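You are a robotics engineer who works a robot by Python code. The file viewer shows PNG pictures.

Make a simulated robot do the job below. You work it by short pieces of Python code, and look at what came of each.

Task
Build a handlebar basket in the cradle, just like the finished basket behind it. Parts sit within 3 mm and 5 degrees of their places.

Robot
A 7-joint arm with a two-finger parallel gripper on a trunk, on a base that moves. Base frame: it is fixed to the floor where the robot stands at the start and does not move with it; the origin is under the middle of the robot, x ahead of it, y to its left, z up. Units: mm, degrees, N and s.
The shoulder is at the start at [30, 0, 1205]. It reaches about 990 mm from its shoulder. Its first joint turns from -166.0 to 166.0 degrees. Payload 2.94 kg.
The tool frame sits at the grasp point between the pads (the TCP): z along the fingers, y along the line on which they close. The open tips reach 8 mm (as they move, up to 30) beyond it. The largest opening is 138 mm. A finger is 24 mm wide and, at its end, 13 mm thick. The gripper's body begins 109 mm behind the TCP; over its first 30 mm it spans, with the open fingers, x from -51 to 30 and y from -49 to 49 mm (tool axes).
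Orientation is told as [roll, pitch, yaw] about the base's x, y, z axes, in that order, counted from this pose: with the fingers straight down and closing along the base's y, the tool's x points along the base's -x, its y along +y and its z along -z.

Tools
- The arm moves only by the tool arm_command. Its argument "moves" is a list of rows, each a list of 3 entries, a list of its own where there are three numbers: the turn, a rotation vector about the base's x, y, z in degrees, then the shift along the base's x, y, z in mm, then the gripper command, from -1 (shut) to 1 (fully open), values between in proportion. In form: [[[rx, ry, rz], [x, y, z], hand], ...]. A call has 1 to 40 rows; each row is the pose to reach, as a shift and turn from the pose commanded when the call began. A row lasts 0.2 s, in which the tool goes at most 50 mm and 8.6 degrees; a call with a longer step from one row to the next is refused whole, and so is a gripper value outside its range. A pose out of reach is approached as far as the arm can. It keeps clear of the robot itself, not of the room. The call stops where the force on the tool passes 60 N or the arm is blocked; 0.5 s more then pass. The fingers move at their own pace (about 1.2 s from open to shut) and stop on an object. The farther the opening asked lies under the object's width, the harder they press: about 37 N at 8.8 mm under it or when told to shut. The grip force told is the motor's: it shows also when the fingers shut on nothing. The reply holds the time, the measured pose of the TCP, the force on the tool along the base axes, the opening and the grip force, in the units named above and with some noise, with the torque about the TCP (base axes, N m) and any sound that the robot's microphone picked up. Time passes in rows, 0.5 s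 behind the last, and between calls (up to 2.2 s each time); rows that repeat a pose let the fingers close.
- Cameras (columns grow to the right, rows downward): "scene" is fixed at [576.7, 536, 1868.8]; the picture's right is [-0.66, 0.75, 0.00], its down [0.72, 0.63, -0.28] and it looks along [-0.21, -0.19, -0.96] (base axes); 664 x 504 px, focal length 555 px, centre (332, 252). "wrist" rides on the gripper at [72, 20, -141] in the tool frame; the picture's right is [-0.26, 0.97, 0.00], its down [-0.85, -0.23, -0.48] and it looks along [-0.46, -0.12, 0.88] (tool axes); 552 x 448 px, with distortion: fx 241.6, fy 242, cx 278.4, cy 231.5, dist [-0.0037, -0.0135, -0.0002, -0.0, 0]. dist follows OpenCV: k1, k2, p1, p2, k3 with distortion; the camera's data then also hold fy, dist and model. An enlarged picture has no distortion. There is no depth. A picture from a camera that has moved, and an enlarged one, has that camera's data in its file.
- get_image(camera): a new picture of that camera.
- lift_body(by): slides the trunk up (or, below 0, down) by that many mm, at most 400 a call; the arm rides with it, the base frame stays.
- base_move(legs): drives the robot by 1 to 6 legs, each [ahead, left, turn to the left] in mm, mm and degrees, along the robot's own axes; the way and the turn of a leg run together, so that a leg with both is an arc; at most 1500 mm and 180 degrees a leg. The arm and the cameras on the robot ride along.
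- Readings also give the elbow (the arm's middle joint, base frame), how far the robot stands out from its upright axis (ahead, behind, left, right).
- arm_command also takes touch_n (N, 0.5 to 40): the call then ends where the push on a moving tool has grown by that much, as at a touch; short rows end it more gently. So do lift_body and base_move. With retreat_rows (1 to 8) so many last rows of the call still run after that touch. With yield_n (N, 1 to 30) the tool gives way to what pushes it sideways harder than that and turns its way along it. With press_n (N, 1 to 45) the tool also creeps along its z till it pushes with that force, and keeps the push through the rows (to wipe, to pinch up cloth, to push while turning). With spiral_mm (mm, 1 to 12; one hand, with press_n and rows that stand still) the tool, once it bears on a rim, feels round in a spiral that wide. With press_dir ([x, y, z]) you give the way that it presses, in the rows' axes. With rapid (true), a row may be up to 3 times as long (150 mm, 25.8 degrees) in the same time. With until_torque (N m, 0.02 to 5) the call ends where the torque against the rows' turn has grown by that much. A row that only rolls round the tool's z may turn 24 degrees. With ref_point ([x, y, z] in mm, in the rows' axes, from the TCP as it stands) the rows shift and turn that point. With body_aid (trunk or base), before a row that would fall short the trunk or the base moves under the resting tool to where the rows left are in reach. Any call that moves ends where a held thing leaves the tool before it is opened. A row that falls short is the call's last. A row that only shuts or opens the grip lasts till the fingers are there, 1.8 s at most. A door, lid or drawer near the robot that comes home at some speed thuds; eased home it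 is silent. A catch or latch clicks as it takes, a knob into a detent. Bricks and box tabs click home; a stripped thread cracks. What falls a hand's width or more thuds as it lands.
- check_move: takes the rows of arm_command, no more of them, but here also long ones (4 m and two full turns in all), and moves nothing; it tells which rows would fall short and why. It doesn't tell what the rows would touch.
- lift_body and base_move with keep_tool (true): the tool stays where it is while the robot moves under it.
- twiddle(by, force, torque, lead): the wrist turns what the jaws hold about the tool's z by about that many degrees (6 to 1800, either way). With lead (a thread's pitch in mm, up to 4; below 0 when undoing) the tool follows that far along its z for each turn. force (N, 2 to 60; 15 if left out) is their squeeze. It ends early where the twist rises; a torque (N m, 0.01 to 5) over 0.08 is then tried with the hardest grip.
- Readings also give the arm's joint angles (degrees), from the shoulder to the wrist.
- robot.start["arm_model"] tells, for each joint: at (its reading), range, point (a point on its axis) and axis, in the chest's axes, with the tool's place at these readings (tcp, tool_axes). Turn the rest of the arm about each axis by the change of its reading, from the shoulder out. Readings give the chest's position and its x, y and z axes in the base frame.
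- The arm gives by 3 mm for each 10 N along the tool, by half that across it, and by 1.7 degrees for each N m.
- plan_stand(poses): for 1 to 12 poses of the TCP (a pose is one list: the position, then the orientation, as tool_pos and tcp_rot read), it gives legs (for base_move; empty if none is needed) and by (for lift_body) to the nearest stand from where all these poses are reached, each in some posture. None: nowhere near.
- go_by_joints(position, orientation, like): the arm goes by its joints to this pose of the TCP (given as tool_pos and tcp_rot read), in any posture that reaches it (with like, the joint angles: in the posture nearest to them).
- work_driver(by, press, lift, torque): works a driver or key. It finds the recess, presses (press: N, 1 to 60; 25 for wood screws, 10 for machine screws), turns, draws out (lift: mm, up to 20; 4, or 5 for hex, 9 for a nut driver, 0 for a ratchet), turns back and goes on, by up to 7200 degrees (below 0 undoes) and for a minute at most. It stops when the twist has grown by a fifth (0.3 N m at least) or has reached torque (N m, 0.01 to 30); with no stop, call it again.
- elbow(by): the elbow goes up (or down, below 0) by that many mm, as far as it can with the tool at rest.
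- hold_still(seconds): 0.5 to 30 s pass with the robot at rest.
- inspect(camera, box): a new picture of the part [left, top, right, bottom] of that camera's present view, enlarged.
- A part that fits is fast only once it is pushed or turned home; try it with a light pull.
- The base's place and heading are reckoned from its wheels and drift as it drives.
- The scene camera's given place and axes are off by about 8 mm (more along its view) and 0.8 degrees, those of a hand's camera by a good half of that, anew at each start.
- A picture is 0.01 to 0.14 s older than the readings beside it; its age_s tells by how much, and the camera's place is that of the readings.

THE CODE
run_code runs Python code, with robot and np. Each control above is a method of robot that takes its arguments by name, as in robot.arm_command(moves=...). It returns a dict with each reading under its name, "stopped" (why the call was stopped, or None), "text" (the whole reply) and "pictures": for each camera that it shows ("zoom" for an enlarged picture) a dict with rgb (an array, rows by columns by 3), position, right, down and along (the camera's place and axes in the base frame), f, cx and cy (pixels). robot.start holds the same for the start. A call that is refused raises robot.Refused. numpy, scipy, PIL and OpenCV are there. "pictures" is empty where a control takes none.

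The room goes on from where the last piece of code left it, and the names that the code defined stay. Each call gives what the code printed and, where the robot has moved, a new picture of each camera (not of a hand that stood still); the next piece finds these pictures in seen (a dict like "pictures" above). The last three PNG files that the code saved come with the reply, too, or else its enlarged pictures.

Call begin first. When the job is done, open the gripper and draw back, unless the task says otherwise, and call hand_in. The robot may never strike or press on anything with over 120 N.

Request:
begin()

```text
The code runs in /workdir/runs/start0.
t: 0.0
tool_pos: [426.9, -69.7, 1059.2]
tcp_rot: [-0.1, 0.0, 0.1]
ft_force: [0.8, -0.3, 0.0]
wrist_torque: [-0.01, -0.02, 0.0]
width: 138.0
gripper_force: 0.1
joint angles: [9.0, 14.6, -0.9, 118.5, 0.3, 46.9, -10.1]
elbow: [153.0, -18.0, 1543.9]
trunk travel left (down, up): [-425.0, 29.0]
robot x, y, heading: [-1.6, -0.1, -0.2]
stands out: [478.0, 283.0, 290.0, 283.0]
chest position: [0.0, -0.9, 1205.9]
chest axes: [[1.0, 0.0, 0.0], [0.0, 1.0, 0.0], [0.0, 0.0, 1.0]]
at 0 s; pictures: scene, wrist
```

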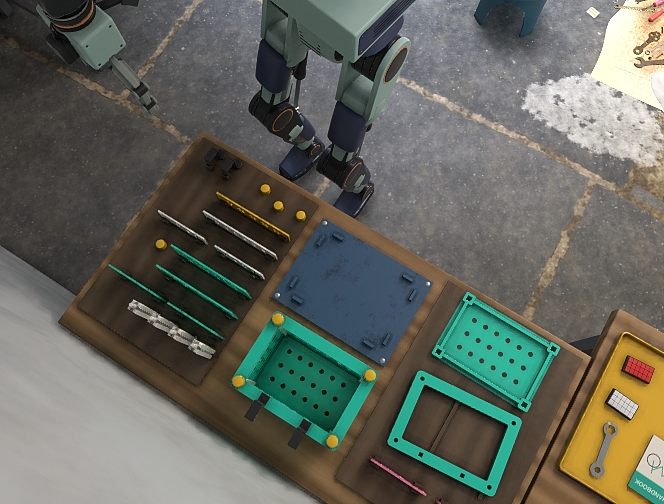

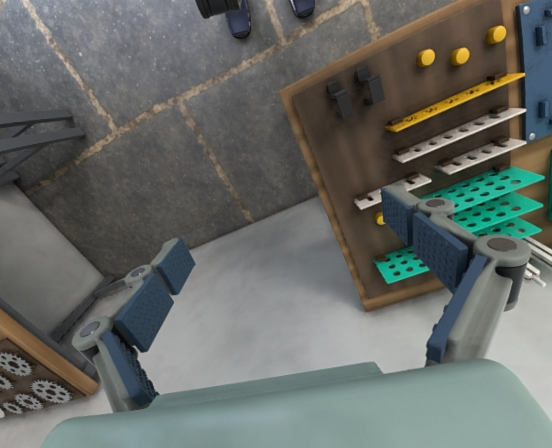

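```python
print(robot.start.keys())
for k,v in robot.start['pictures'].items():
    print(k,{a:(b if a!='rgb' else b.shape) for a,b in v.items()})
print(robot.start['arm_model'])
r=robot.inspect(camera='scene',box=[210,290,400,470])
r=robot.inspect(camera='scene',box=[90,130,330,390])
r=robot.inspect(camera='scene',box=[350,280,580,504])
```

```text
dict_keys(['stopped', 'text', 't', 'tool_pos', 'tcp_rot', 'ft_force', 'wrist_torque', 'width', 'gripper_force', 'joint angles', 'elbow', 'trunk travel left (down, up)', 'robot x, y, heading', 'stands out', 'chest position', 'chest axes', 'pictures', 'arm_model'])
scene {'position': array([ 576.7,  536. , 1868.8]), 'right': array([-0.66  ,  0.7512,  0.    ]), 'down': array([ 0.7207,  0.6332, -0.2822]), 'along': array([-0.212 , -0.1863, -0.9594]), 'f': 555.4, 'cx': 332.0, 'cy': 252.0, 'age_s': 0.063, 'rgb': (504, 664, 3)}
wrist {'position': array([ 354.1,  -49.5, 1199.6]), 'right': array([ 2.610e-01,  9.654e-01, -1.000e-04]), 'down': array([ 0.8488, -0.2295,  0.4764]), 'along': array([ 0.4598, -0.1245, -0.8792]), 'f': 241.6, 'cx': 278.4, 'cy': 231.5, 'fy': 242.0, 'dist': array([-0.0037, -0.0135, -0.0002, -0.    ,  0.    ]), 'model': 'radial', 'age_s': 0.094, 'rgb': (448, 552, 3)}
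{'at': [9.03, 14.62, -0.92, 118.48, 0.3, 46.91, -10.12], 'range': [[-164.0, 164.0], [-84.0, 118.0], [-147.0, 147.0], [2.0, 147.0], [-164.0, 164.0], [-115.0, 115.0], [-172.0, 172.0]], 'point': [[30.0, 0.0, -140.0], [30.0, 0.0, 0.0], [56.9, -4.3, 104.5], [152.4, -20.0, 339.7], [255.9, -38.3, 288.2], [427.0, -68.9, 125.5], [427.0, -68.9, 55.5]], 'axis': [[0.0, 0.0, -1.0], [0.157, 0.9876, 0.0], [0.2493, -0.0396, 0.9676], [0.1723, 0.985, -0.0041], [0.7188, -0.1285, -0.6832], [0.1759, 0.9844, -0.0002], [-0.0001, -0.0002, -1.0]], 'slides': [False, False, False, False, False, False, False], 'tcp': [426.9, -69.0, -146.5], 'tool_axes': [[-1.0, 0.0001, 0.0001], [0.0001, 1.0, -0.0002], [-0.0001, -0.0002, -1.0]]}
at 0 s; pictures: 002_zoom.png, 003_zoom.png, 004_zoom.png
```

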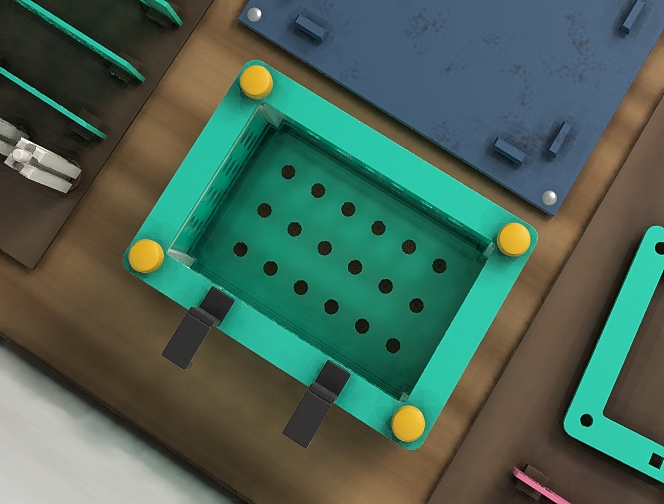

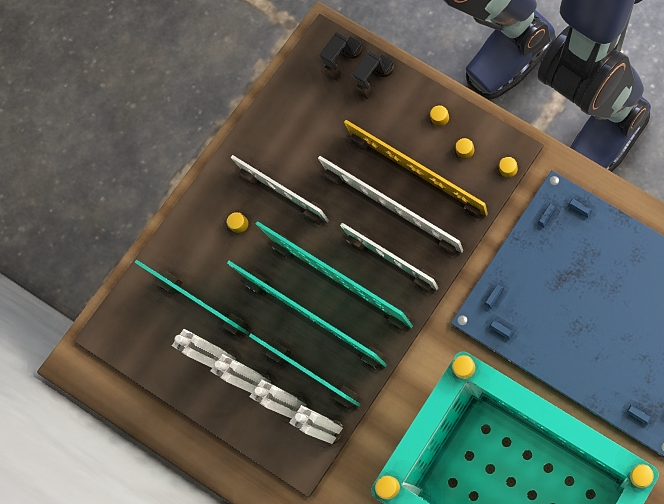

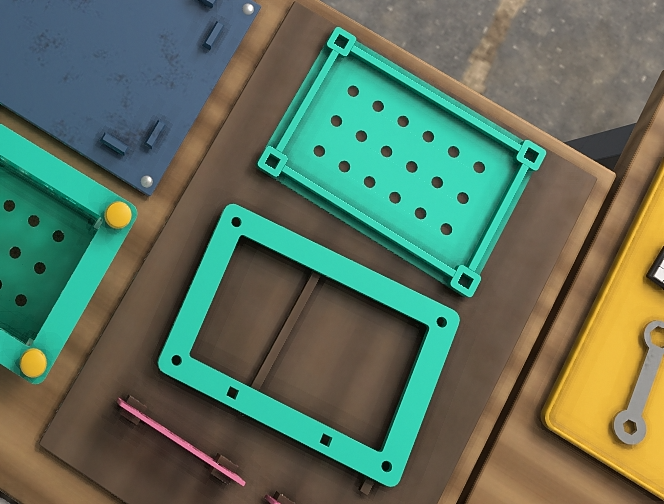

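```python
import cv2
from PIL import Image, ImageDraw
from scipy.spatial.transform import Rotation as Rot
def ray(p,u,v):
    fx=p['f']; fy=p.get('fy',fx)
    if p.get('dist') is not None:
        K=np.array([[fx,0,p['cx']],[0,fy,p['cy']],[0,0,1]])
        q=cv2.undistortPoints(np.array([[[u,v]]],float),K,np.array(p['dist'],float))[0,0]
    else: q=np.array([(u-p['cx'])/fx,(v-p['cy'])/fy])
    d=np.array(p['along'])+q[0]*np.array(p['right'])+q[1]*np.array(p['down'])
    return np.array(p['position'],float),d/np.linalg.norm(d)
def onz(p,u,v,z):
    o,d=ray(p,u,v); return o+d*(z-o[2])/d[2]
def proj(p,X):
    X=np.atleast_2d(np.array(X,float))-p['position']
    c=np.stack([X@p['right'],X@p['down'],X@p['along']],1)
    x=c[:,0]/c[:,2];y=c[:,1]/c[:,2]
    if p.get('dist') is not None:
        k1,k2,p1,p2,k3=p['dist'];r2=x*x+y*y;s=1+k1*r2+k2*r2**2+k3*r2**3
        x,y=x*s+2*p1*x*y+p2*(r2+2*x*x),y*s+p1*(r2+2*y*y)+2*p2*x*y
    return np.stack([x*p['f']+p['cx'],y*p.get('fy',p['f'])+p['cy']],1)
def tri(obs):
    A=np.zeros((3,3));b=np.zeros(3);R=[]
    for p,u,v in obs:
        o,d=ray(p,u,v);M=np.eye(3)-np.outer(d,d);A+=M;b+=M@o;R.append((o,M))
    X=np.linalg.solve(A,b)
    return X,[round(float(np.linalg.norm(M@(X-o))),1) for o,M in R]
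S0=robot.start['pictures']['scene'];W0=robot.start['pictures']['wrist']
np.set_printoptions(precision=1,suppress=True)
print(tri([(S0,265,188),(W0,426,56)]))
print(tri([(S0,301,215),(W0,497,33)]))
print(tri([(S0,205,131),(W0,280,90)]))
print(tri([(S0,58,323),(W0,365,311)]))
r=robot.inspect(camera='scene',box=[115,280,225,370])
r=robot.inspect(camera='scene',box=[190,135,320,230])
r=robot.inspect(camera='scene',box=[265,210,445,375])
```

```text
(array([344.9, 144. , 834.7]), [8.6, 8.6])
(array([339.5, 235.9, 830. ]), [9.2, 9.2])
(array([333.6, -40.9, 830.3]), [9.6, 9.6])
(array([795.9,  30. , 814.5]), [2.1, 2.1])
at 0 s; pictures: 005_zoom.png, 006_zoom.png, 007_zoom.png
```

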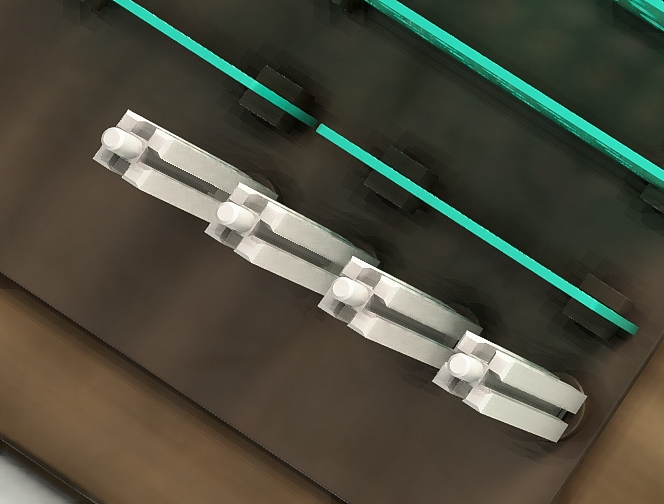

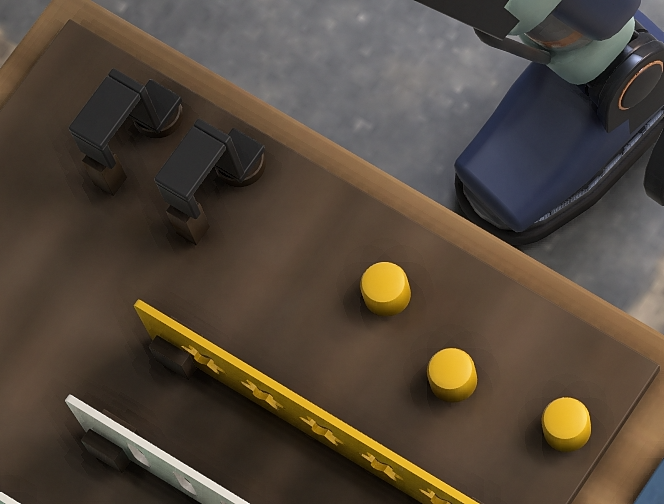

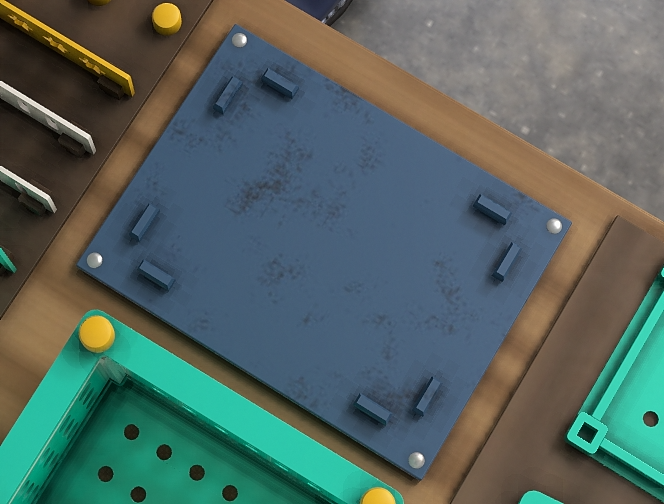

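```python
for n,(u,v,z) in dict(tFL=(205,131,815),tBL=(58,323,815),tFR=(590,358,815),cr1=(329,217,825),cr2=(420,270,825),cr3=(379,340,825),cr4=(286,283,825),
  floor=(496,352,830),rim=(455,433,830),model=(305,380,900),post1=(135,304,930),post4=(192,341,930),hook=(213,154,850),cap=(265,188,835),cap4=(160,244,835),pink=(397,474,900)).items():
    print(n,onz(S0,u,v,z))
im=Image.fromarray(S0['rgb']).resize((1328,1008),Image.LANCZOS);im.save('s.png')
r=robot.inspect(camera='scene',box=[360,440,500,504])
r=robot.inspect(camera='scene',box=[420,280,570,420])
```

```text
tFL [320.7 -46.1 815. ]
tBL [794.5  32.2 815. ]
tFR [180.4 830.8 815. ]
cr1 [295.3 280.8 825. ]
cr2 [260.7 485.6 825. ]
cr3 [417.  512.7 825. ]
cr4 [451.3 307.8 825. ]
floor [291.7 689.8 830. ]
rim [454.9 720.2 830. ]
model [563.6 463.3 900. ]
post1 [662.  161.3 930. ]
post4 [642.  279.8 930. ]
hook [355.2  21.9 850. ]
cap [336.4 145.8 835. ]
cap4 [557.2  72.8 835. ]
pink [575.6 675.8 900. ]
at 0 s; pictures: s.png
```

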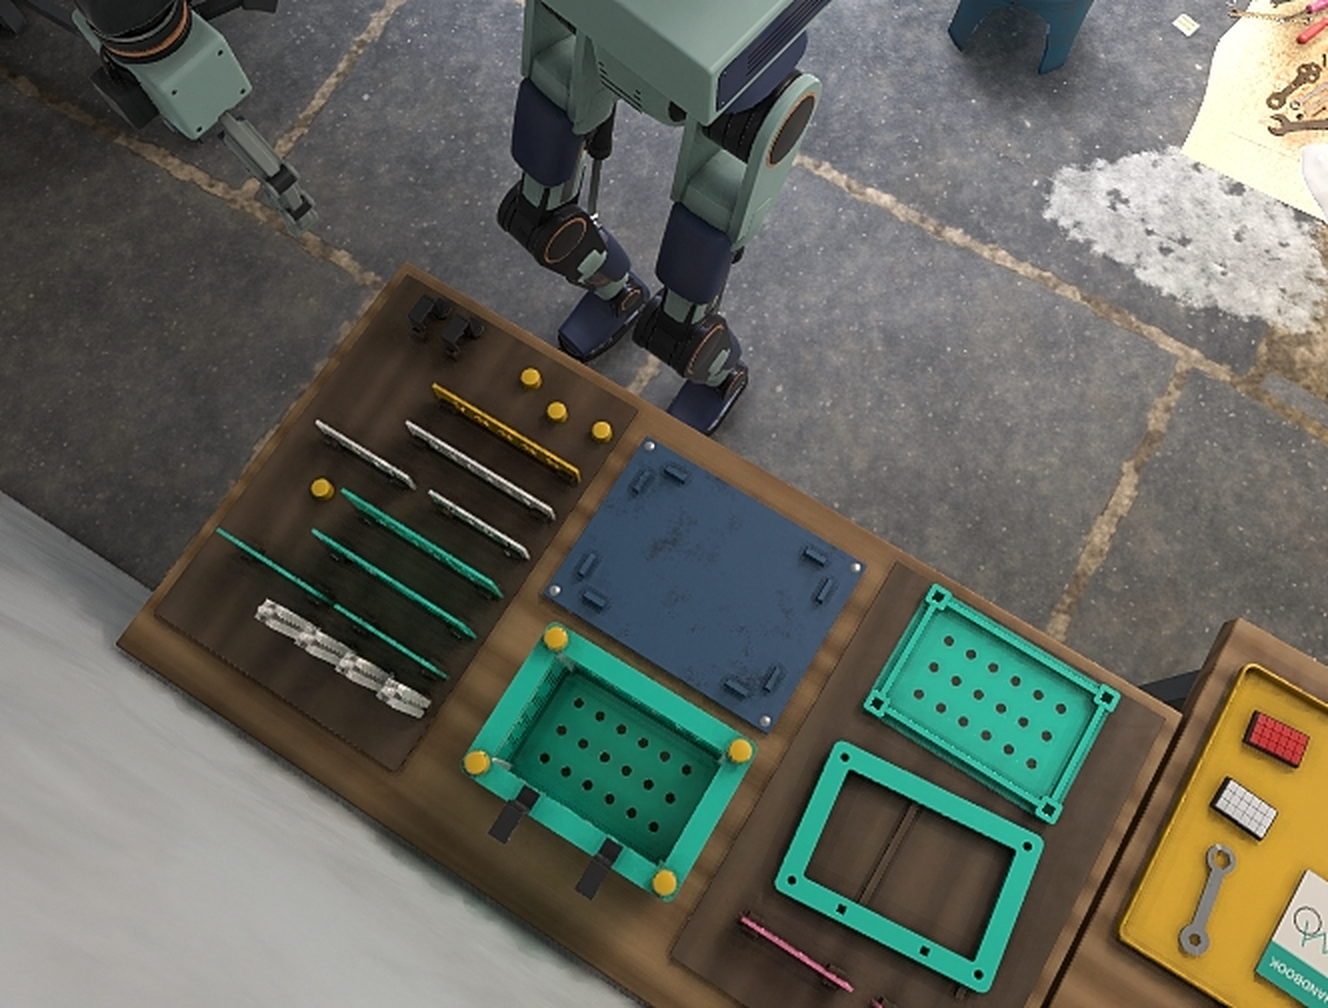

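```python
r=robot.arm_command(moves=[[[0,0,0],[0,0,30],1],[[0,0,0],[0,0,60],1]])
r=robot.base_move(legs=[[-30,0,0],[0,0,9.3],[0,335,0]])
print(r['text'])
```

```text
t: 5.4
tool_pos: [345.5, 346.1, 1118.8]
tcp_rot: [0.0, -0.1, 9.3]
ft_force: [-0.4, -0.3, -0.4]
wrist_torque: [-0.01, 0.04, 0.0]
width: 138.0
gripper_force: 0.0
joint angles: [9.0, 9.6, -1.0, 113.8, 0.1, 56.6, -10.1]
elbow: [37.8, 349.3, 1554.2]
trunk travel left (down, up): [-425.0, 29.0]
robot x, y, heading: [-88.5, 343.7, 9.4]
stands out: [480.0, 283.0, 291.0, 283.0]
chest position: [-86.5, 343.4, 1204.5]
chest axes: [[0.9866, 0.1631, 0.0], [-0.1631, 0.9866, -0.0006], [-0.0001, 0.0006, 1.0]]
at 5 s; pictures: scene, wrist
```

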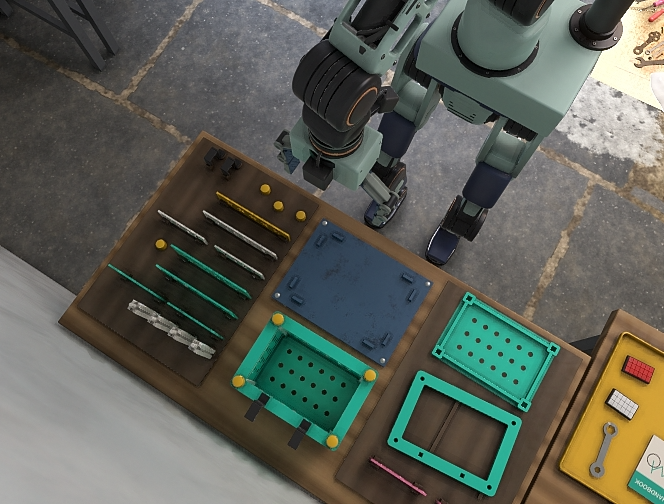

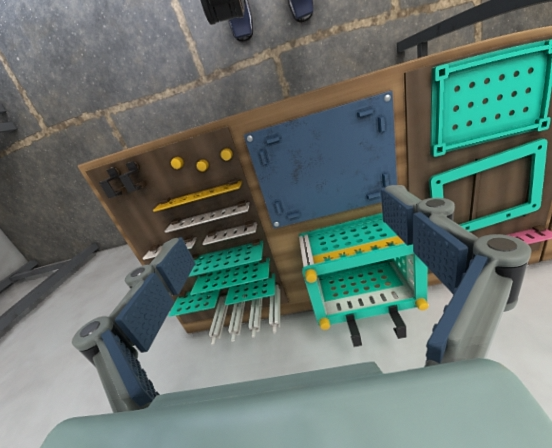

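```python
R0=np.diag([-1.,1,-1])
TY=9.3
def Rz(a): return Rot.from_euler('z',a,degrees=True).as_matrix()
RT=Rz(TY)
def T2B(p): return RT@np.array(p,float)
def B2T(p): return RT.T@np.array(p,float)
def Rrpy(e): return Rot.from_euler('xyz',e,degrees=True).as_matrix()@R0
def rpy(R): return Rot.from_matrix(R@R0.T).as_euler('xyz',degrees=True)
def RTool(yaw=0,pitch=0,roll=0):
    # yaw about the vertical first, then pitch/roll about the table axes
    return RT@Rot.from_euler('xy',[roll,pitch],degrees=True).as_matrix()@Rz(yaw)@R0
class St: pass
st=St(); st.g=1.0
def upd(r):
    st.r=r; st.p=np.array(r['tool_pos'],float); st.R=Rrpy(r['tcp_rot'])
    return r
def show(r=None):
    r=r or st.r
    print('T',B2T(r['tool_pos']),'rpyT',rpy(RT.T@Rrpy(r['tcp_rot'])),'F',B2T(r['ft_force']),'Tq',np.round(B2T(r['wrist_torque'])*100),'w',r['width'],'gf',r['gripper_force'],'stop',r['stopped'])
    ex=[l for l in r['text'].split('\n') if not any(l.startswith(k) for k in ['t:','tool_pos','tcp_rot','ft_force','wrist_torque','width','gripper_force','joint angles','elbow','trunk travel','robot x','stands out','chest ','at '])]
    if ex: print('   ',ex)
upd(r); st.cp=st.p.copy(); st.cR=st.R.copy()
def rows_to(p,R,g,step=40,astep=7,hold=0,p0=None,Rs=None):
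    p0=st.cp if p0 is None else p0; Rs=st.cR if Rs is None else Rs
    d=p-p0; rv=Rot.from_matrix(R@Rs.T).as_rotvec(degrees=True)
    n=int(max(1,np.ceil(np.linalg.norm(d)/step),np.ceil(np.linalg.norm(rv)/astep)))
    rows=[[list(map(float,rv*(i+1)/n)),list(map(float,d*(i+1)/n)),float(g)] for i in range(n)]
    return rows+[rows[-1]]*hold
def go(pT=None,R=None,g=None,step=40,astep=7,hold=0,quiet=False,**kw):
    p=st.cp.copy() if pT is None else T2B(pT); R=st.cR if R is None else R
    if g is None: g=st.g
    rows=rows_to(p,R,g,step,astep,hold)
    r=upd(robot.arm_command(moves=rows,**kw)); st.g=g
    if r['stopped'] or any(k in kw for k in('press_n','yield_n')) or np.linalg.norm(st.p-p)>8:
        st.cp=st.p.copy(); st.cR=st.R.copy()
    else: st.cp=p; st.cR=R
    if not quiet: show(r)
    return r
def cur(): return B2T(st.cp)
def W(mm): return mm/69.-1
PICS={}
def snap(name=None,cam='wrist'):
    p=robot.get_image(camera=cam)['pictures'][cam]
    if name: PICS[name]=p
    return p
def zoom(box,name=None,cam='wrist'):
    p=robot.inspect(camera=cam,box=list(map(int,box)))['pictures']['zoom']
    if name: PICS[name]=p
    return p
PICS['a']=seen['wrist']
z=zoom([280,200,450,360],'a1')
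z=zoom([130,140,300,350],'a2')
print({k:v for k,v in z.items() if k!='rgb'})
show()
```

```text
{'position': array([ 271.2,  353.2, 1258.7]), 'right': array([ 0.1,  1. , -0. ]), 'down': array([ 0.9, -0.1,  0.5]), 'along': array([ 0.5, -0.1, -0.9]), 'f': 514.5, 'cx': 412.1, 'cy': 195.3, 'age_s': 0.066}
T [ 396.9  285.7 1118.8] rpyT [-0.  -0.1 -0. ] F [-0.4 -0.2 -0.4] Tq [-0.  4.  0.] w 138.0 gf 0.0 stop None
at 5 s; pictures: 013_zoom.png, 014_zoom.png
```

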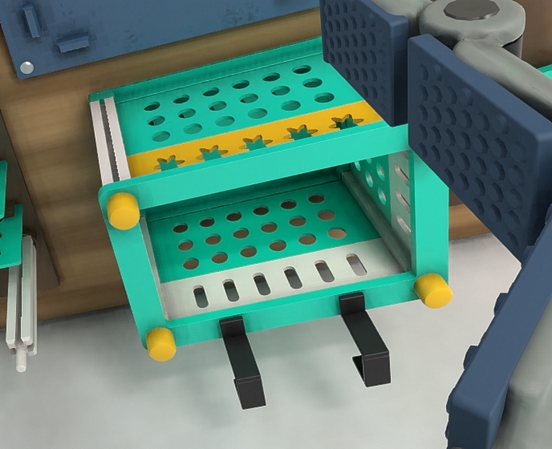

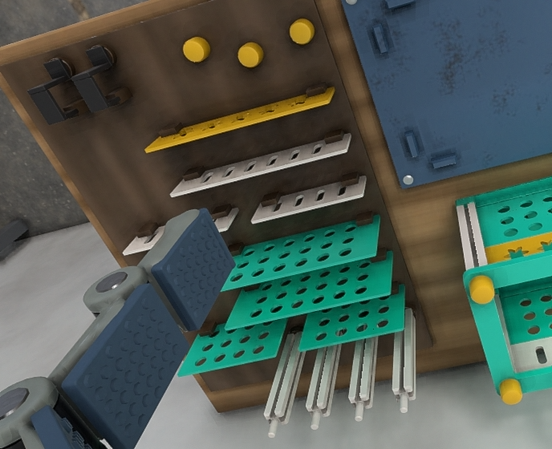

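```python
go([480,360,1060],RTool(0),hold=2)
p=snap('b')
z=zoom([170,160,390,370],'b1')
go([600,360,1080],RTool(0),hold=2)
p=snap('c')
z=zoom([170,70,390,280],'c1')
```

```text
T [ 480.   359.6 1055.6] rpyT [0. 0. 0.] F [0.7 0.1 1. ] Tq [ 5. -2.  1.] w 138.0 gf 0.0 stop None
    ['mean force: [0.65, 0.29, -0.26]', "joints allow a turn about the tool's z of: [220.0, -220.0]"]
T [ 597.7  359.5 1080.2] rpyT [-0.1  0.1  0.2] F [ 0.5 -0.2  0.4] Tq [-1. -2. -3.] w 138.0 gf 0.1 stop None
    ['mean force: [0.85, -0.06, 0.39]', "joints allow a turn about the tool's z of: [190.0, -200.0]"]
at 8 s; pictures: scene, wrist, 017_zoom.png, 020_zoom.png
```

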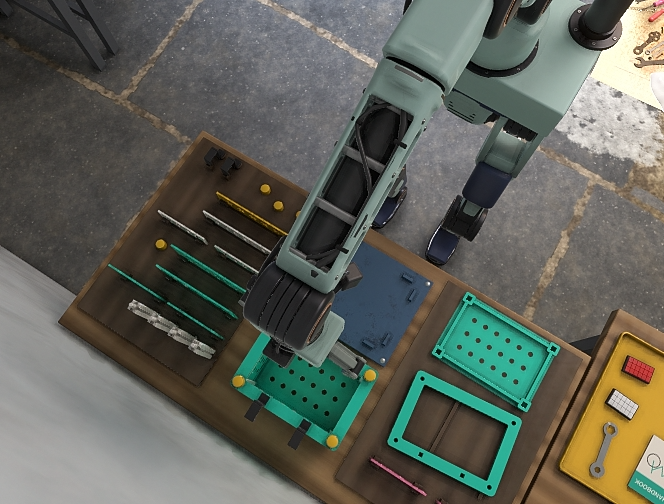

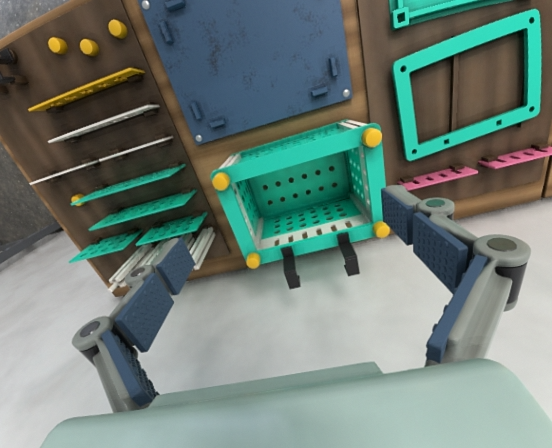

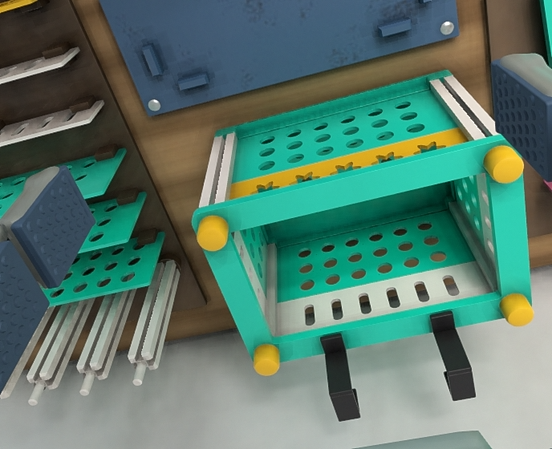

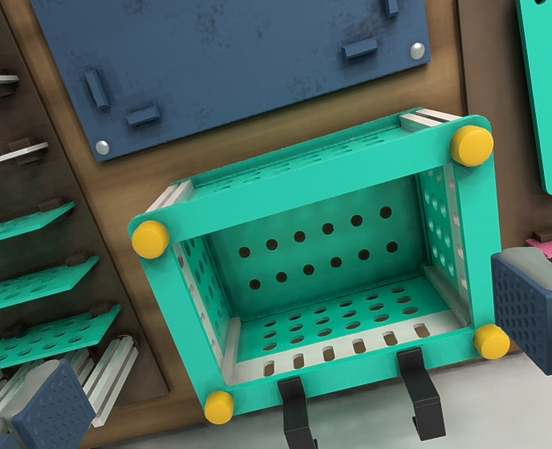

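```python
go([440,335,1020],RTool(0),hold=2)
for i in range(6):
    r=robot.get_image(camera='wrist'); p=r['pictures']['wrist']
    print(r.get('t'),r.get('tool_pos'),r.get('tcp_rot'),np.round(p['position'],2).tolist(),np.round(p['along'],4).tolist(),p['age_s'])
print(r['text'])
for i in range(4):
    r=robot.hold_still(seconds=0.5); print(r['t'],B2T(r['tool_pos']),r['tcp_rot'],r['chest position'])
```

```text
T [ 440.6  335.1 1020.9] rpyT [-0.1  0.   0. ] F [-0.2  0.2 -0.2] Tq [-1.  2.  3.] w 138.0 gf 0.0 stop None
    ['mean force: [-0.51, -0.08, -0.15]', "joints allow a turn about the tool's z of: [230.0, -220.0]"]
None None None [305.0, 408.4, 1161.7] [0.4739, -0.048, -0.8792] 0.08
None None None [305.0, 408.4, 1161.7] [0.4739, -0.048, -0.8792] 0.08
None None None [305.0, 408.4, 1161.7] [0.4739, -0.048, -0.8792] 0.08
None None None [305.0, 408.4, 1161.7] [0.4739, -0.048, -0.8792] 0.08
None None None [305.0, 408.4, 1161.7] [0.4739, -0.048, -0.8792] 0.08
None None None [305.0, 408.4, 1161.7] [0.4739, -0.048, -0.8792] 0.08
taken
10.0 [ 440.9  335.3 1021.1] [-0.1, 0.1, 9.3] [-87.8, 343.0, 1205.0]
10.5 [ 440.9  335.4 1021.1] [-0.1, 0.1, 9.3] [-87.8, 343.0, 1205.0]
11.0 [ 440.9  335.4 1021.1] [-0.1, 0.1, 9.3] [-87.8, 343.0, 1205.0]
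11.5 [ 440.9  335.4 1021.1] [-0.1, 0.1, 9.3] [-87.8, 343.0, 1205.0]
at 12 s; pictures: scene, wrist
```

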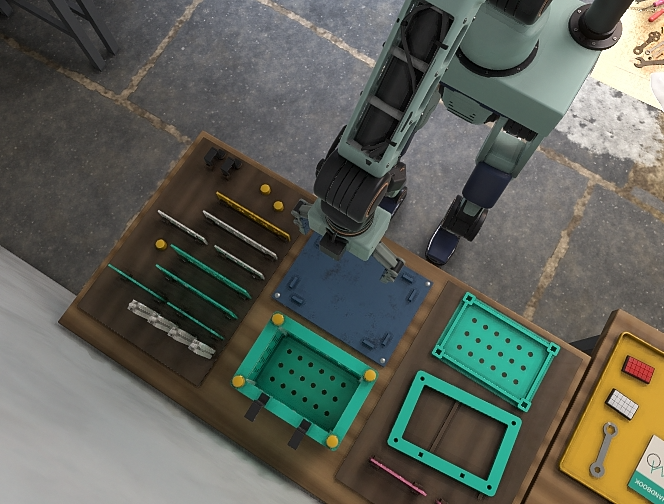

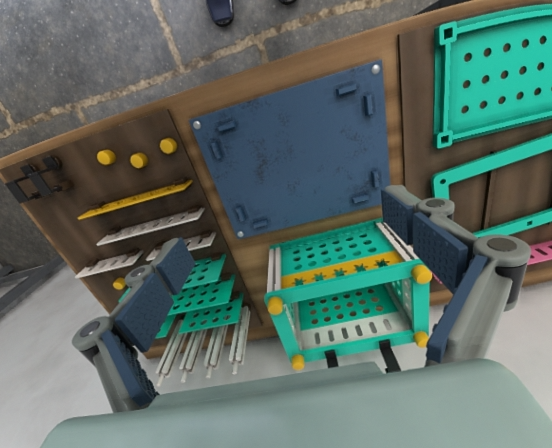

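```python
def settle(s=1.0):
    return upd(robot.hold_still(seconds=s))
CAL=[]
def calview(pT,R):
    go(pT,R,quiet=True); settle(1.0); show(); p=snap(); p['tp']=st.p.copy(); p['tR']=st.R.copy(); CAL.append(p)
calview([440,335,1020],RTool(0))
calview([420,335,1000],RTool(0,20))
calview([430,335,1020],RTool(45))
calview([430,335,1020],RTool(90))
calview([430,335,1000],RTool(90,0,-20))
calview([430,335,1020],RTool(135))
calview([430,335,1020],RTool(45,10,10))
calview([430,335,1020],RTool(-45))
calview([430,335,1020],RTool(-90))
calview([430,335,1000],RTool(-90,0,20))
calview([430,335,1020],RTool(-135))
calview([430,335,1100],RTool(-20,15))
def sheet(ps,fn,n=3,s=1.0):
    ims=[p['rgb'] if isinstance(p,dict) else p for p in ps]
    h=max(i.shape[0] for i in ims);w=max(i.shape[1] for i in ims)
    out=np.zeros((h*((len(ims)+n-1)//n),w*n,3),np.uint8)
    for k,i in enumerate(ims): out[h*(k//n):h*(k//n)+i.shape[0],w*(k%n):w*(k%n)+i.shape[1]]=i
    im=Image.fromarray(out); im=im.resize((int(im.width*s),int(im.height*s)),Image.LANCZOS); im.save(fn)
sheet(CAL,'cal.png',4,0.75)
```

```text
T [ 440.9  335.4 1021.1] rpyT [-0.1  0.1  0. ] F [ 0.2  0.4 -0.1] Tq [-2.  2.  0.] w 138.0 gf 0.2 stop None
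    ['mean force: [-0.08, 0.25, -0.28]']
T [419.9 333.2 999.1] rpyT [-0.2 20.   0. ] F [-0.2 -0.5 -0.1] Tq [1. 1. 1.] w 138.0 gf 0.0 stop None
    ['mean force: [-0.22, 0.0, -0.02]']
T [ 430.5  332.5 1017.7] rpyT [ 0.   0.2 45. ] F [ 0.3 -0.2  0.4] Tq [-1. -2.  1.] w 138.0 gf 0.0 stop None
    ['mean force: [-0.19, -0.15, 0.21]']
T [ 431.6  331.1 1018.9] rpyT [ 0.1  0.2 90.2] F [ 0.4 -0.8  0. ] Tq [-1.  1. -1.] w 138.0 gf 0.0 stop None
    ['mean force: [0.06, 0.11, 0.17]']
T [431.  332.3 999.2] rpyT [ 0.1 20.1 90. ] F [-0.1  0.4  0.1] Tq [-0.  4.  2.] w 138.0 gf 0.1 stop None
    ['mean force: [0.11, -0.08, 0.02]']
T [ 430.8  331.9 1019.2] rpyT [ -0.3   0.1 135.1] F [ 0.3 -0.5  0.4] Tq [ 1.  4. -2.] w 138.0 gf 0.0 stop None
    ['mean force: [-0.01, -0.09, -0.07]']
T [ 430.   332.5 1019.9] rpyT [14.2 -0.1 44.4] F [-0.2  1.3 -0.7] Tq [-0. -2. -1.] w 138.0 gf 0.1 stop None
    ['mean force: [-0.07, 0.26, 0.31]']
T [ 430.9  332.  1018.1] rpyT [ -0.1   0.1 -44.9] F [-0.7  0.6 -1.1] Tq [ 0.  1. -4.] w 138.0 gf 0.1 stop None
    ['mean force: [0.02, -0.06, 0.26]']
T [ 428.6  332.3 1018.3] rpyT [  0.    0.2 -89.7] F [-0.1 -0.4 -0.6] Tq [ 2. -0.  1.] w 138.0 gf 0.0 stop None
    ['mean force: [-0.26, 0.12, -0.08]']
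T [430.4 333.6 998.6] rpyT [  0.2  19.9 -89.8] F [0.3 0.2 0. ] Tq [-3. -4.  2.] w 138.0 gf 0.1 stop None
    ['mean force: [0.17, -0.05, 0.14]']
T [ 430.4  332.9 1019.5] rpyT [   0.     0.2 -135. ] F [-0.4  0.5 -0.2] Tq [0. 2. 0.] w 138.0 gf 0.1 stop None
    ['mean force: [-0.03, -0.07, -0.02]']
T [ 431.   333.9 1098.9] rpyT [ -5.4  14.1 -20.8] F [-0.3  0.4 -0.3] Tq [-2.  1. -3.] w 138.0 gf 0.0 stop None
    ['mean force: [0.08, 0.22, 0.04]']
at 46 s; pictures: scene, wrist, cal.png
```

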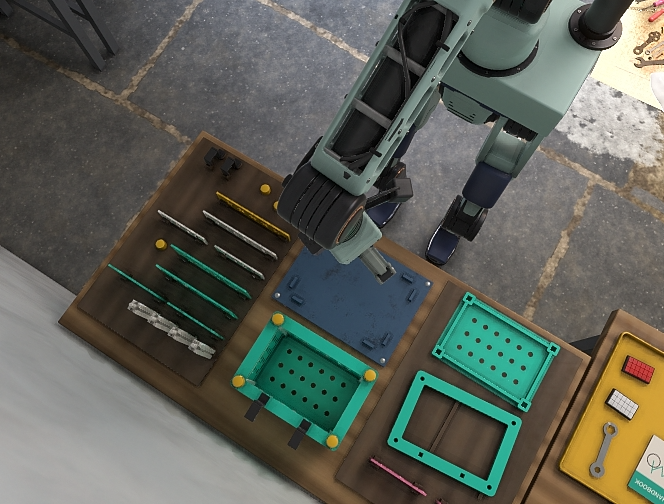

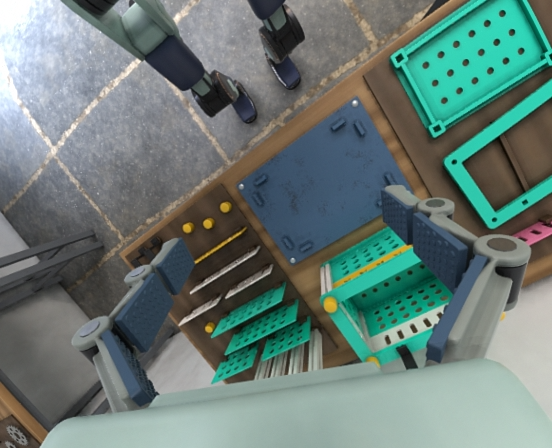

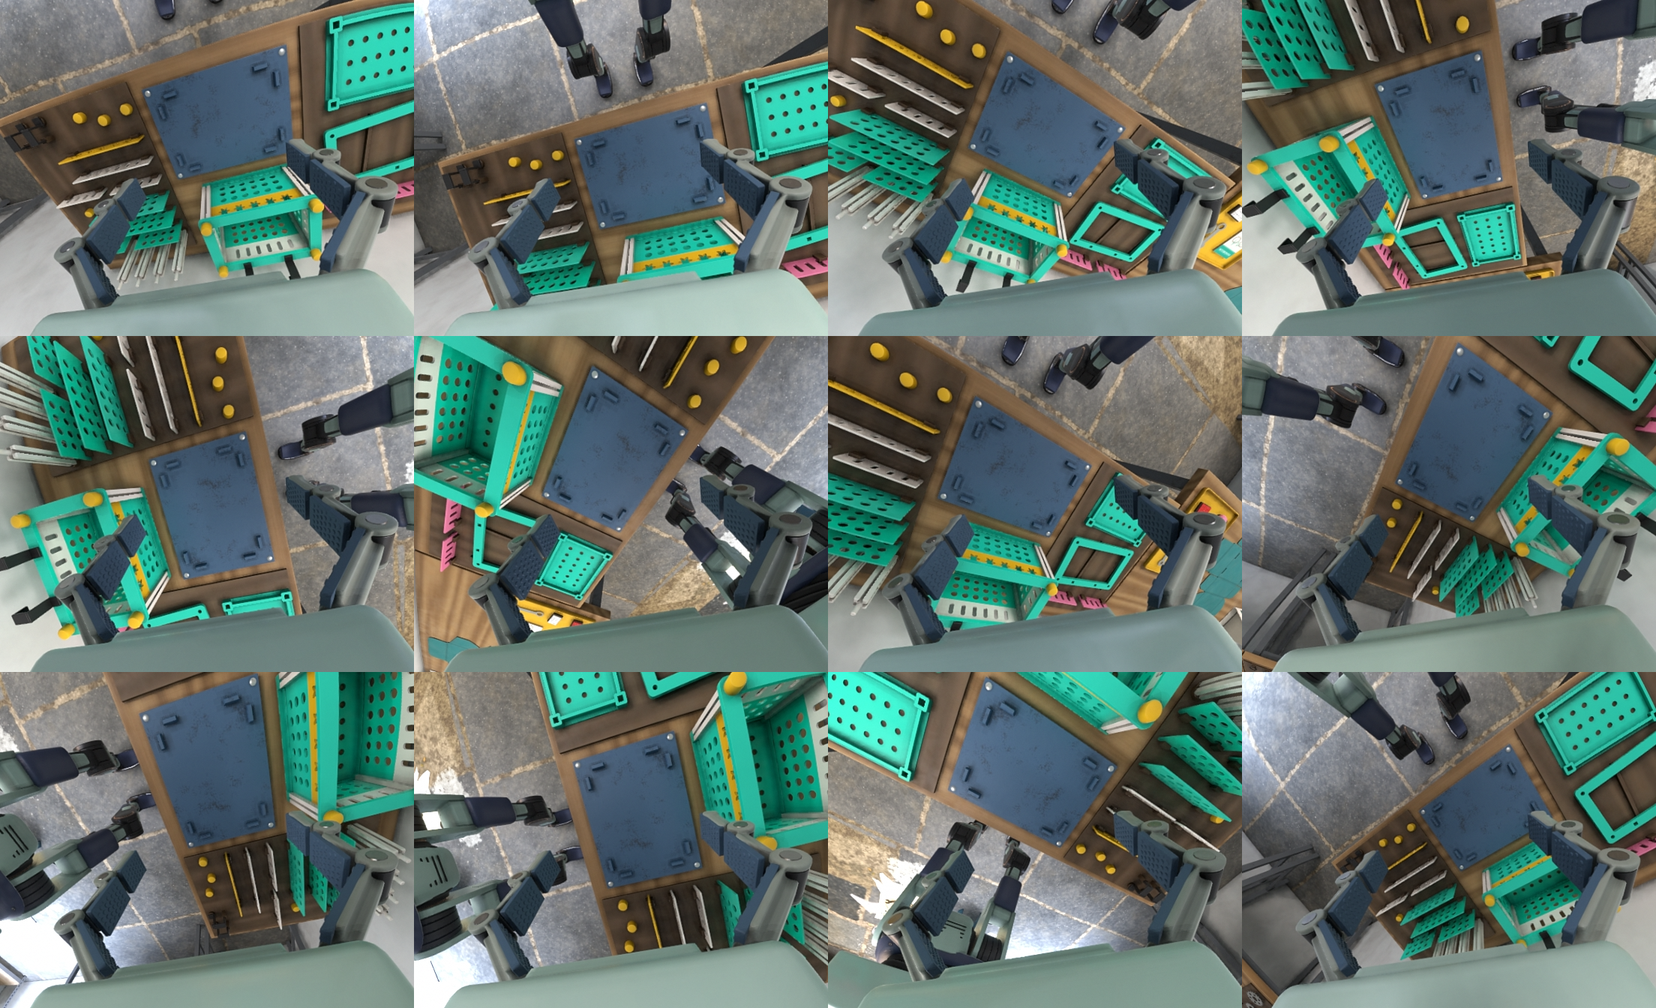

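```python
from scipy.optimize import least_squares
from scipy import ndimage as ndi
b0,e=tri([(CAL[0],197,125),(CAL[3],(1381-1242)/.75,82/.75),(CAL[8],191/.75,(843-672)/.75)]);print(B2T(b0),e)
b1,e=tri([(CAL[0],376,69),(CAL[3],(1497-1242)/.75,217/.75)]);print(B2T(b1),e)
zb=b0[2]
B=[onz(CAL[0],197,125,zb),onz(CAL[0],376,69,zb),onz(CAL[0],240,234,zb)];B.append(B[1]+B[2]-B[0])
B=np.array(B);print([B2T(b) for b in B])
def blob(p,uv,rad=9):
    u,v=map(int,np.round(uv));im=p['rgb'].astype(float)
    if u<rad+1 or v<rad+1 or u>im.shape[1]-rad-2 or v>im.shape[0]-rad-2: return None
    w=im[v-rad:v+rad+1,u-rad:u+rad+1]
    s=w.min(2)-0.0
    s=np.where(w[...,2]>=w[...,0]-12,s,0)
    s2=ndi.gaussian_filter(s,1.2);j=np.unravel_index(s2.argmax(),s2.shape)
    if s2.max()<125: return None
    return np.array([u-rad+j[1],v-rad+j[0]],float)
def refine(p,uv):
    u,v=map(int,np.round(uv));rad=6
    w=p['rgb'][v-rad:v+rad+1,u-rad:u+rad+1].astype(np.float32)
    w=cv2.resize(w,None,fx=8,fy=8,interpolation=cv2.INTER_CUBIC)
    s=w[...,0]; m=(s>100)&(w[...,2]>w[...,0]-15)
    l,n=ndi.label(m);k=l[52,52]
    if k==0: return None
    yy,xx=np.nonzero(ndi.binary_fill_holes(l==k))
    if len(xx)>64*60: return None
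    return np.array([u-rad+(xx.mean()+.5)/8-.5,v-rad+(yy.mean()+.5)/8-.5])
OBS=[];tiles=[]
for i,p in enumerate(CAL):
    for j,b in enumerate(B):
        q=proj(p,b)[0];c=blob(p,q)
        if c is not None: c=refine(p,c)
        u,v=map(int,np.round(q if c is None else c))
        t=np.zeros((126,126,3),np.uint8)
        if 10<u<540 and 10<v<437:
            t=cv2.resize(p['rgb'][v-10:v+11,u-10:u+11],None,fx=6,fy=6,interpolation=cv2.INTER_CUBIC)
            if c is not None:
                cv2.circle(t,(int((c[0]-u+10.5)*6),int((c[1]-v+10.5)*6)),2,(255,0,0),-1);OBS.append((i,j,c))
        tiles.append(t)
sheet(tiles,'t.png',12)
```

```text
[ 410.3  294.5 1011.1] [44.8, 64.8, 36.1]
[381.  416.9 990.6] [15.0, 15.0]
[array([ 366.9,  305.7, 1011.1]), array([ 366.3,  407.3, 1011.1]), array([ 441. ,  305.6, 1011.1]), array([ 440.4,  407.3, 1011.1])]
at 46 s; pictures: t.png
```

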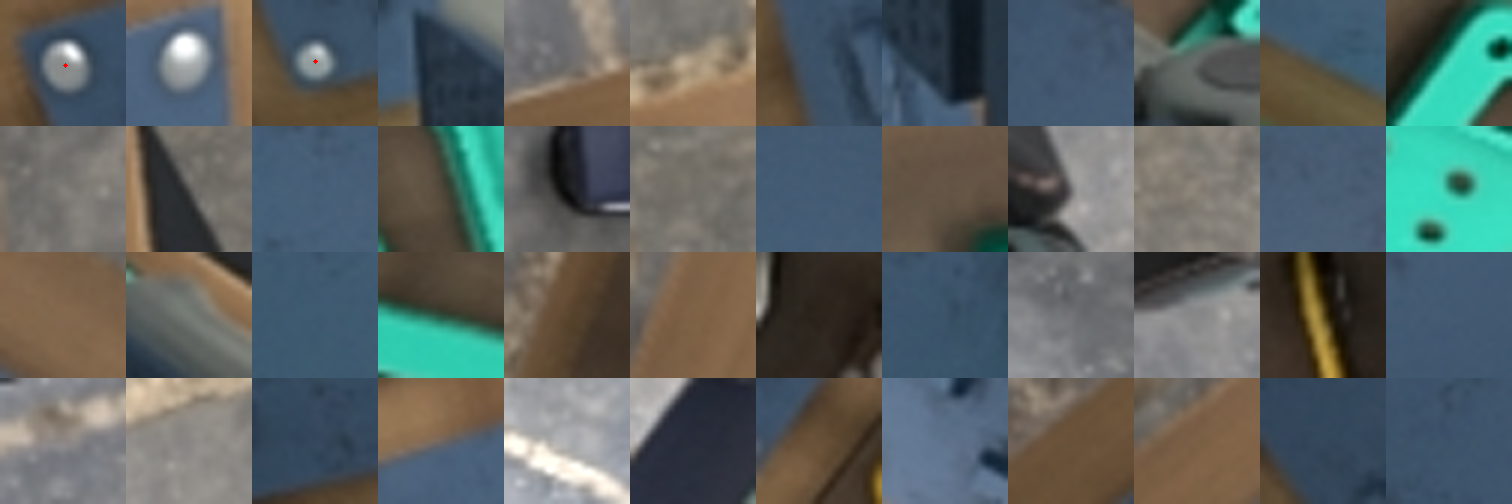

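```python
b0,e=tri([(CAL[0],197,125),(CAL[3],(1490-1242)/.75,57/.75),(CAL[8],191/.75,(843-672)/.75)]);print(B2T(b0),e)
zb=b0[2]
B=[onz(CAL[0],197,125,zb),onz(CAL[0],376,69,zb),onz(CAL[0],240,234,zb)];B.append(B[1]+B[2]-B[0])
B=np.array(B);print([B2T(b) for b in B])
def refine(p,uv):
    u,v=map(int,np.round(uv));rad=7
    w=p['rgb'][v-rad:v+rad+1,u-rad:u+rad+1].astype(np.float32)
    if w.shape[:2]!=(15,15): return None
    w=cv2.resize(w,None,fx=8,fy=8,interpolation=cv2.INTER_CUBIC)
    s=w[...,0]; m=(s>100)&(w[...,2]>w[...,0]-15)
    l,n=ndi.label(m);k=l[60,60]
    if k==0: return None
    yy,xx=np.nonzero(ndi.binary_fill_holes(l==k))
    if len(xx)>64*110: return None
    return np.array([u-rad+(xx.mean()+.5)/8-.5,v-rad+(yy.mean()+.5)/8-.5])
OBS=[];tiles=[]
for i,p in enumerate(CAL):
    for j,b in enumerate(B):
        q=proj(p,b)[0];c=blob(p,q,11)
        if c is not None: c=refine(p,c)
        u,v=map(int,np.round(q if c is None else c))
        t=np.zeros((126,126,3),np.uint8)
        if 10<u<540 and 10<v<437:
            t=cv2.resize(p['rgb'][v-10:v+11,u-10:u+11],None,fx=6,fy=6,interpolation=cv2.INTER_CUBIC)
            if c is not None:
                cv2.circle(t,(int((c[0]-u+10.5)*6),int((c[1]-v+10.5)*6)),2,(255,0,0),-1);OBS.append((i,j,c))
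        tiles.append(t)
sheet(tiles,'t.png',12)
```

```text
[361.8 251.2 840.1] [4.4, 13.4, 9.2]
[array([366.2, 251. , 840.1]), array([365. , 467.8, 840.1]), array([524.2, 250.9, 840.1]), array([523. , 467.7, 840.1])]
at 46 s; pictures: t.png
```

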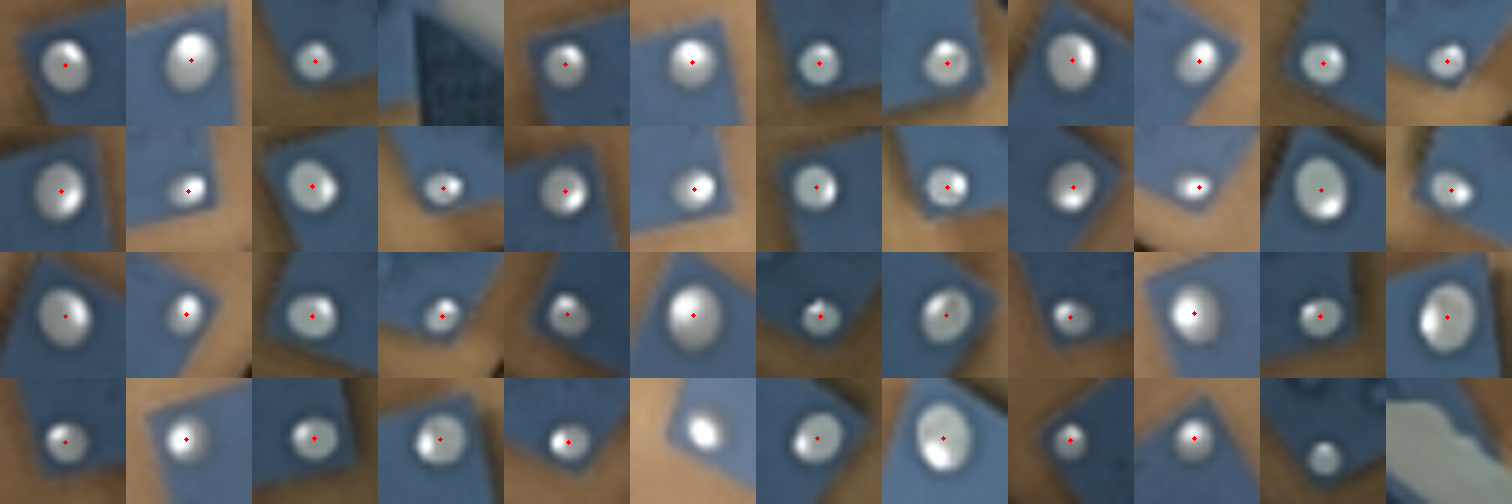

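```python
def corr(p,x):
    q=dict(p);C=np.stack([p['right'],p['down'],p['along']],1)
    U,_,Vt=np.linalg.svd(C);C=U@Vt
    q['position']=np.array(p['position'])+C@x[:3]
    C2=C@Rot.from_rotvec(np.radians(x[3:6])).as_matrix()
    q['right'],q['down'],q['along']=C2.T
    return q
def res(x,mode=0):
    P=x[6:18].reshape(4,3);o=[]
    cs=[corr(p,x[:6]) for p in CAL]
    if mode:
        for c in cs: c['f']=c['f']*(1+x[18]/100);c['fy']=c['fy']*(1+x[18]/100);c['cx']+=x[19];c['cy']+=x[20]
    for i,j,c in OBS: o+=list(proj(cs[i],P[j])[0]-c)
    return np.array(o)
np.set_printoptions(precision=2,suppress=True)
s=least_squares(res,np.r_[np.zeros(6),B.ravel()],loss='soft_l1',f_scale=.3)
print(s.x[:6],np.sqrt((s.fun**2).mean()));print([B2T(b) for b in s.x[6:].reshape(4,3)])
J=s.jac;print('sd',np.sqrt(np.diag(np.linalg.inv(J.T@J)))*np.sqrt((s.fun**2).mean()))
for i in range(len(CAL)): print(i,[np.round(f,1).tolist() for f,o in zip(s.fun.reshape(-1,2),OBS) if o[0]==i])
s2=least_squares(res,np.r_[s.x,0,0,0],args=(1,),loss='soft_l1',f_scale=.3)
print(s2.x[:6],s2.x[18:],np.sqrt((s2.fun**2).mean()));print([B2T(b) for b in s2.x[6:18].reshape(4,3)])
HE=s.x[:6].copy()
```

```text
[-1.39 -1.89 -2.74  0.22  0.23 -0.46] 0.44138015545950243
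[array([361.99, 239.25, 806.89]), array([358.51, 478.81, 806.15]), array([536.89, 241.98, 807.47]), array([533.44, 480.53, 808.25])]
sd [1.53 1.41 3.39 0.21 0.23 0.2  1.31 2.39 5.37 2.26 3.24 5.89 2.87 1.79
 5.51 2.02 3.76 5.46]
0 [[0.1, 0.3], [-0.4, 0.2], [0.2, 0.3]]
1 [[-0.1, 0.1], [-0.3, 0.1], [-0.1, 0.1], [-0.1, 0.1]]
2 [[-0.1, 0.2], [-0.4, 0.4], [-0.1, 0.2], [-0.2, 0.5]]
3 [[0.2, 0.0], [0.0, 0.1], [0.1, 0.1], [0.0, 0.3]]
4 [[0.4, -0.2], [0.4, -0.7], [0.8, -0.1], [0.5, -0.3]]
5 [[0.2, -0.4], [-1.1, -0.5], [0.2, -0.6], [-0.0, -0.3]]
6 [[0.7, -0.1], [0.5, 0.3], [0.6, 0.2], [0.5, 0.6]]
7 [[-0.0, -0.0], [-0.3, -0.5], [-0.2, -0.0], [-0.1, 0.1]]
8 [[-0.1, -0.1], [-0.3, -0.5], [-0.3, 0.0], [-0.5, -0.2]]
9 [[-0.7, 0.0], [-0.7, 0.5], [-1.2, 0.0], [-1.3, 0.6]]
10 [[0.3, -0.6], [0.4, -0.7], [0.1, -1.5]]
11 [[0.5, 0.1], [0.5, 0.2]]
[-2.39 -4.21 -1.66  0.55  0.16 -0.55] [-0.57 -1.08 -2.95] 0.4153910398975677
[array([361.38, 237.83, 803.88]), array([357.49, 480.44, 803.74]), array([538.29, 241.16, 805.15]), array([534.24, 482.49, 805.72])]
at 46 s; pictures: none, as the robot has not moved
```

```python
np.set_printoptions(precision=1,suppress=True)
def goc(pT,R=None,n=2,tol=0.35,quiet=False,g=None,**kw):
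    # move, then correct on the measured pose (free air only)
    R=st.cR if R is None else R
    r=go(pT,R,g=g,quiet=True,hold=1,**kw)
    if r['stopped']: show(); return r
    for i in range(n):
        settle(0.5)
        st.cp=st.p.copy()
        if np.linalg.norm(st.p-T2B(pT))<tol: break
        r=go(pT,R,quiet=True,hold=1)
    r=settle(0.5); st.cp=st.p.copy()
    if not quiet: show()
    return r
def calview(pT,R):
    goc(pT,R,n=1); p=snap(); p['tp']=st.p.copy(); p['tR']=st.R.copy(); CAL.append(p)
calview([450,360,1000],RTool(0))
calview([450,360,900],RTool(0))
calview([400,360,880],RTool(0,-10))
calview([440,360,930],RTool(0))
calview([440,360,1020],RTool(0))
calview([440,230,1020],RTool(0))
calview([440,500,1020],RTool(0))
calview([440,640,1000],RTool(0))
sheet(CAL[12:],'cal.png',4,0.75)
```

```text
T [ 449.7  360.7 1001. ] rpyT [-0.1  0.5  0. ] F [-0.3 -0.1 -0.4] Tq [-3.  2. -1.] w 138.0 gf 0.0 stop None
    ['mean force: [-0.37, 0.2, -0.49]']
T [450.  358.7 900.2] rpyT [-0.1  0.5  0. ] F [-0.1  0.3 -0.2] Tq [-4.  2. -1.] w 138.0 gf 0.1 stop None
    ['mean force: [0.23, 0.23, -0.01]']
T [401.1 362.2 878.5] rpyT [  0.  -10.1  -0. ] F [ 0.5 -0.4 -0.5] Tq [-1.  2.  1.] w 138.0 gf 0.1 stop None
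    ['mean force: [0.6, -0.09, -0.13]']
T [439.2 360.6 931.2] rpyT [-0.   0.2 -0.1] F [ 0.5 -0.2 -0.2] Tq [-1.  1.  2.] w 138.0 gf 0.0 stop None
    ['mean force: [-0.02, -0.1, 0.11]']
T [ 439.9  360.8 1018.7] rpyT [-0.   0.2 -0.1] F [0.  0.7 0.2] Tq [-1.  0. -1.] w 138.0 gf 0.0 stop None
    ['mean force: [0.1, 0.25, 0.1]']
T [ 439.7  231.1 1017.5] rpyT [-0.   0.2 -0.1] F [-0.1  0.5 -0.1] Tq [ 1. -3. -1.] w 138.0 gf 0.1 stop None
    ['mean force: [0.09, 0.22, -0.23]']
T [ 438.   498.7 1020. ] rpyT [-0.   0.2 -0.1] F [0.5 0.3 0.2] Tq [ 1. -0. -1.] w 138.0 gf 0.1 stop None
    ['mean force: [0.54, 0.12, -0.21]']
T [440.5 641.8 999.1] rpyT [-0.   0.2 -0. ] F [ 0.3 -0.5  1. ] Tq [ 0.  1. -3.] w 138.0 gf 0.0 stop None
    ['mean force: [-0.06, 0.25, -0.19]']
at 69 s; pictures: scene, wrist, cal.png
```

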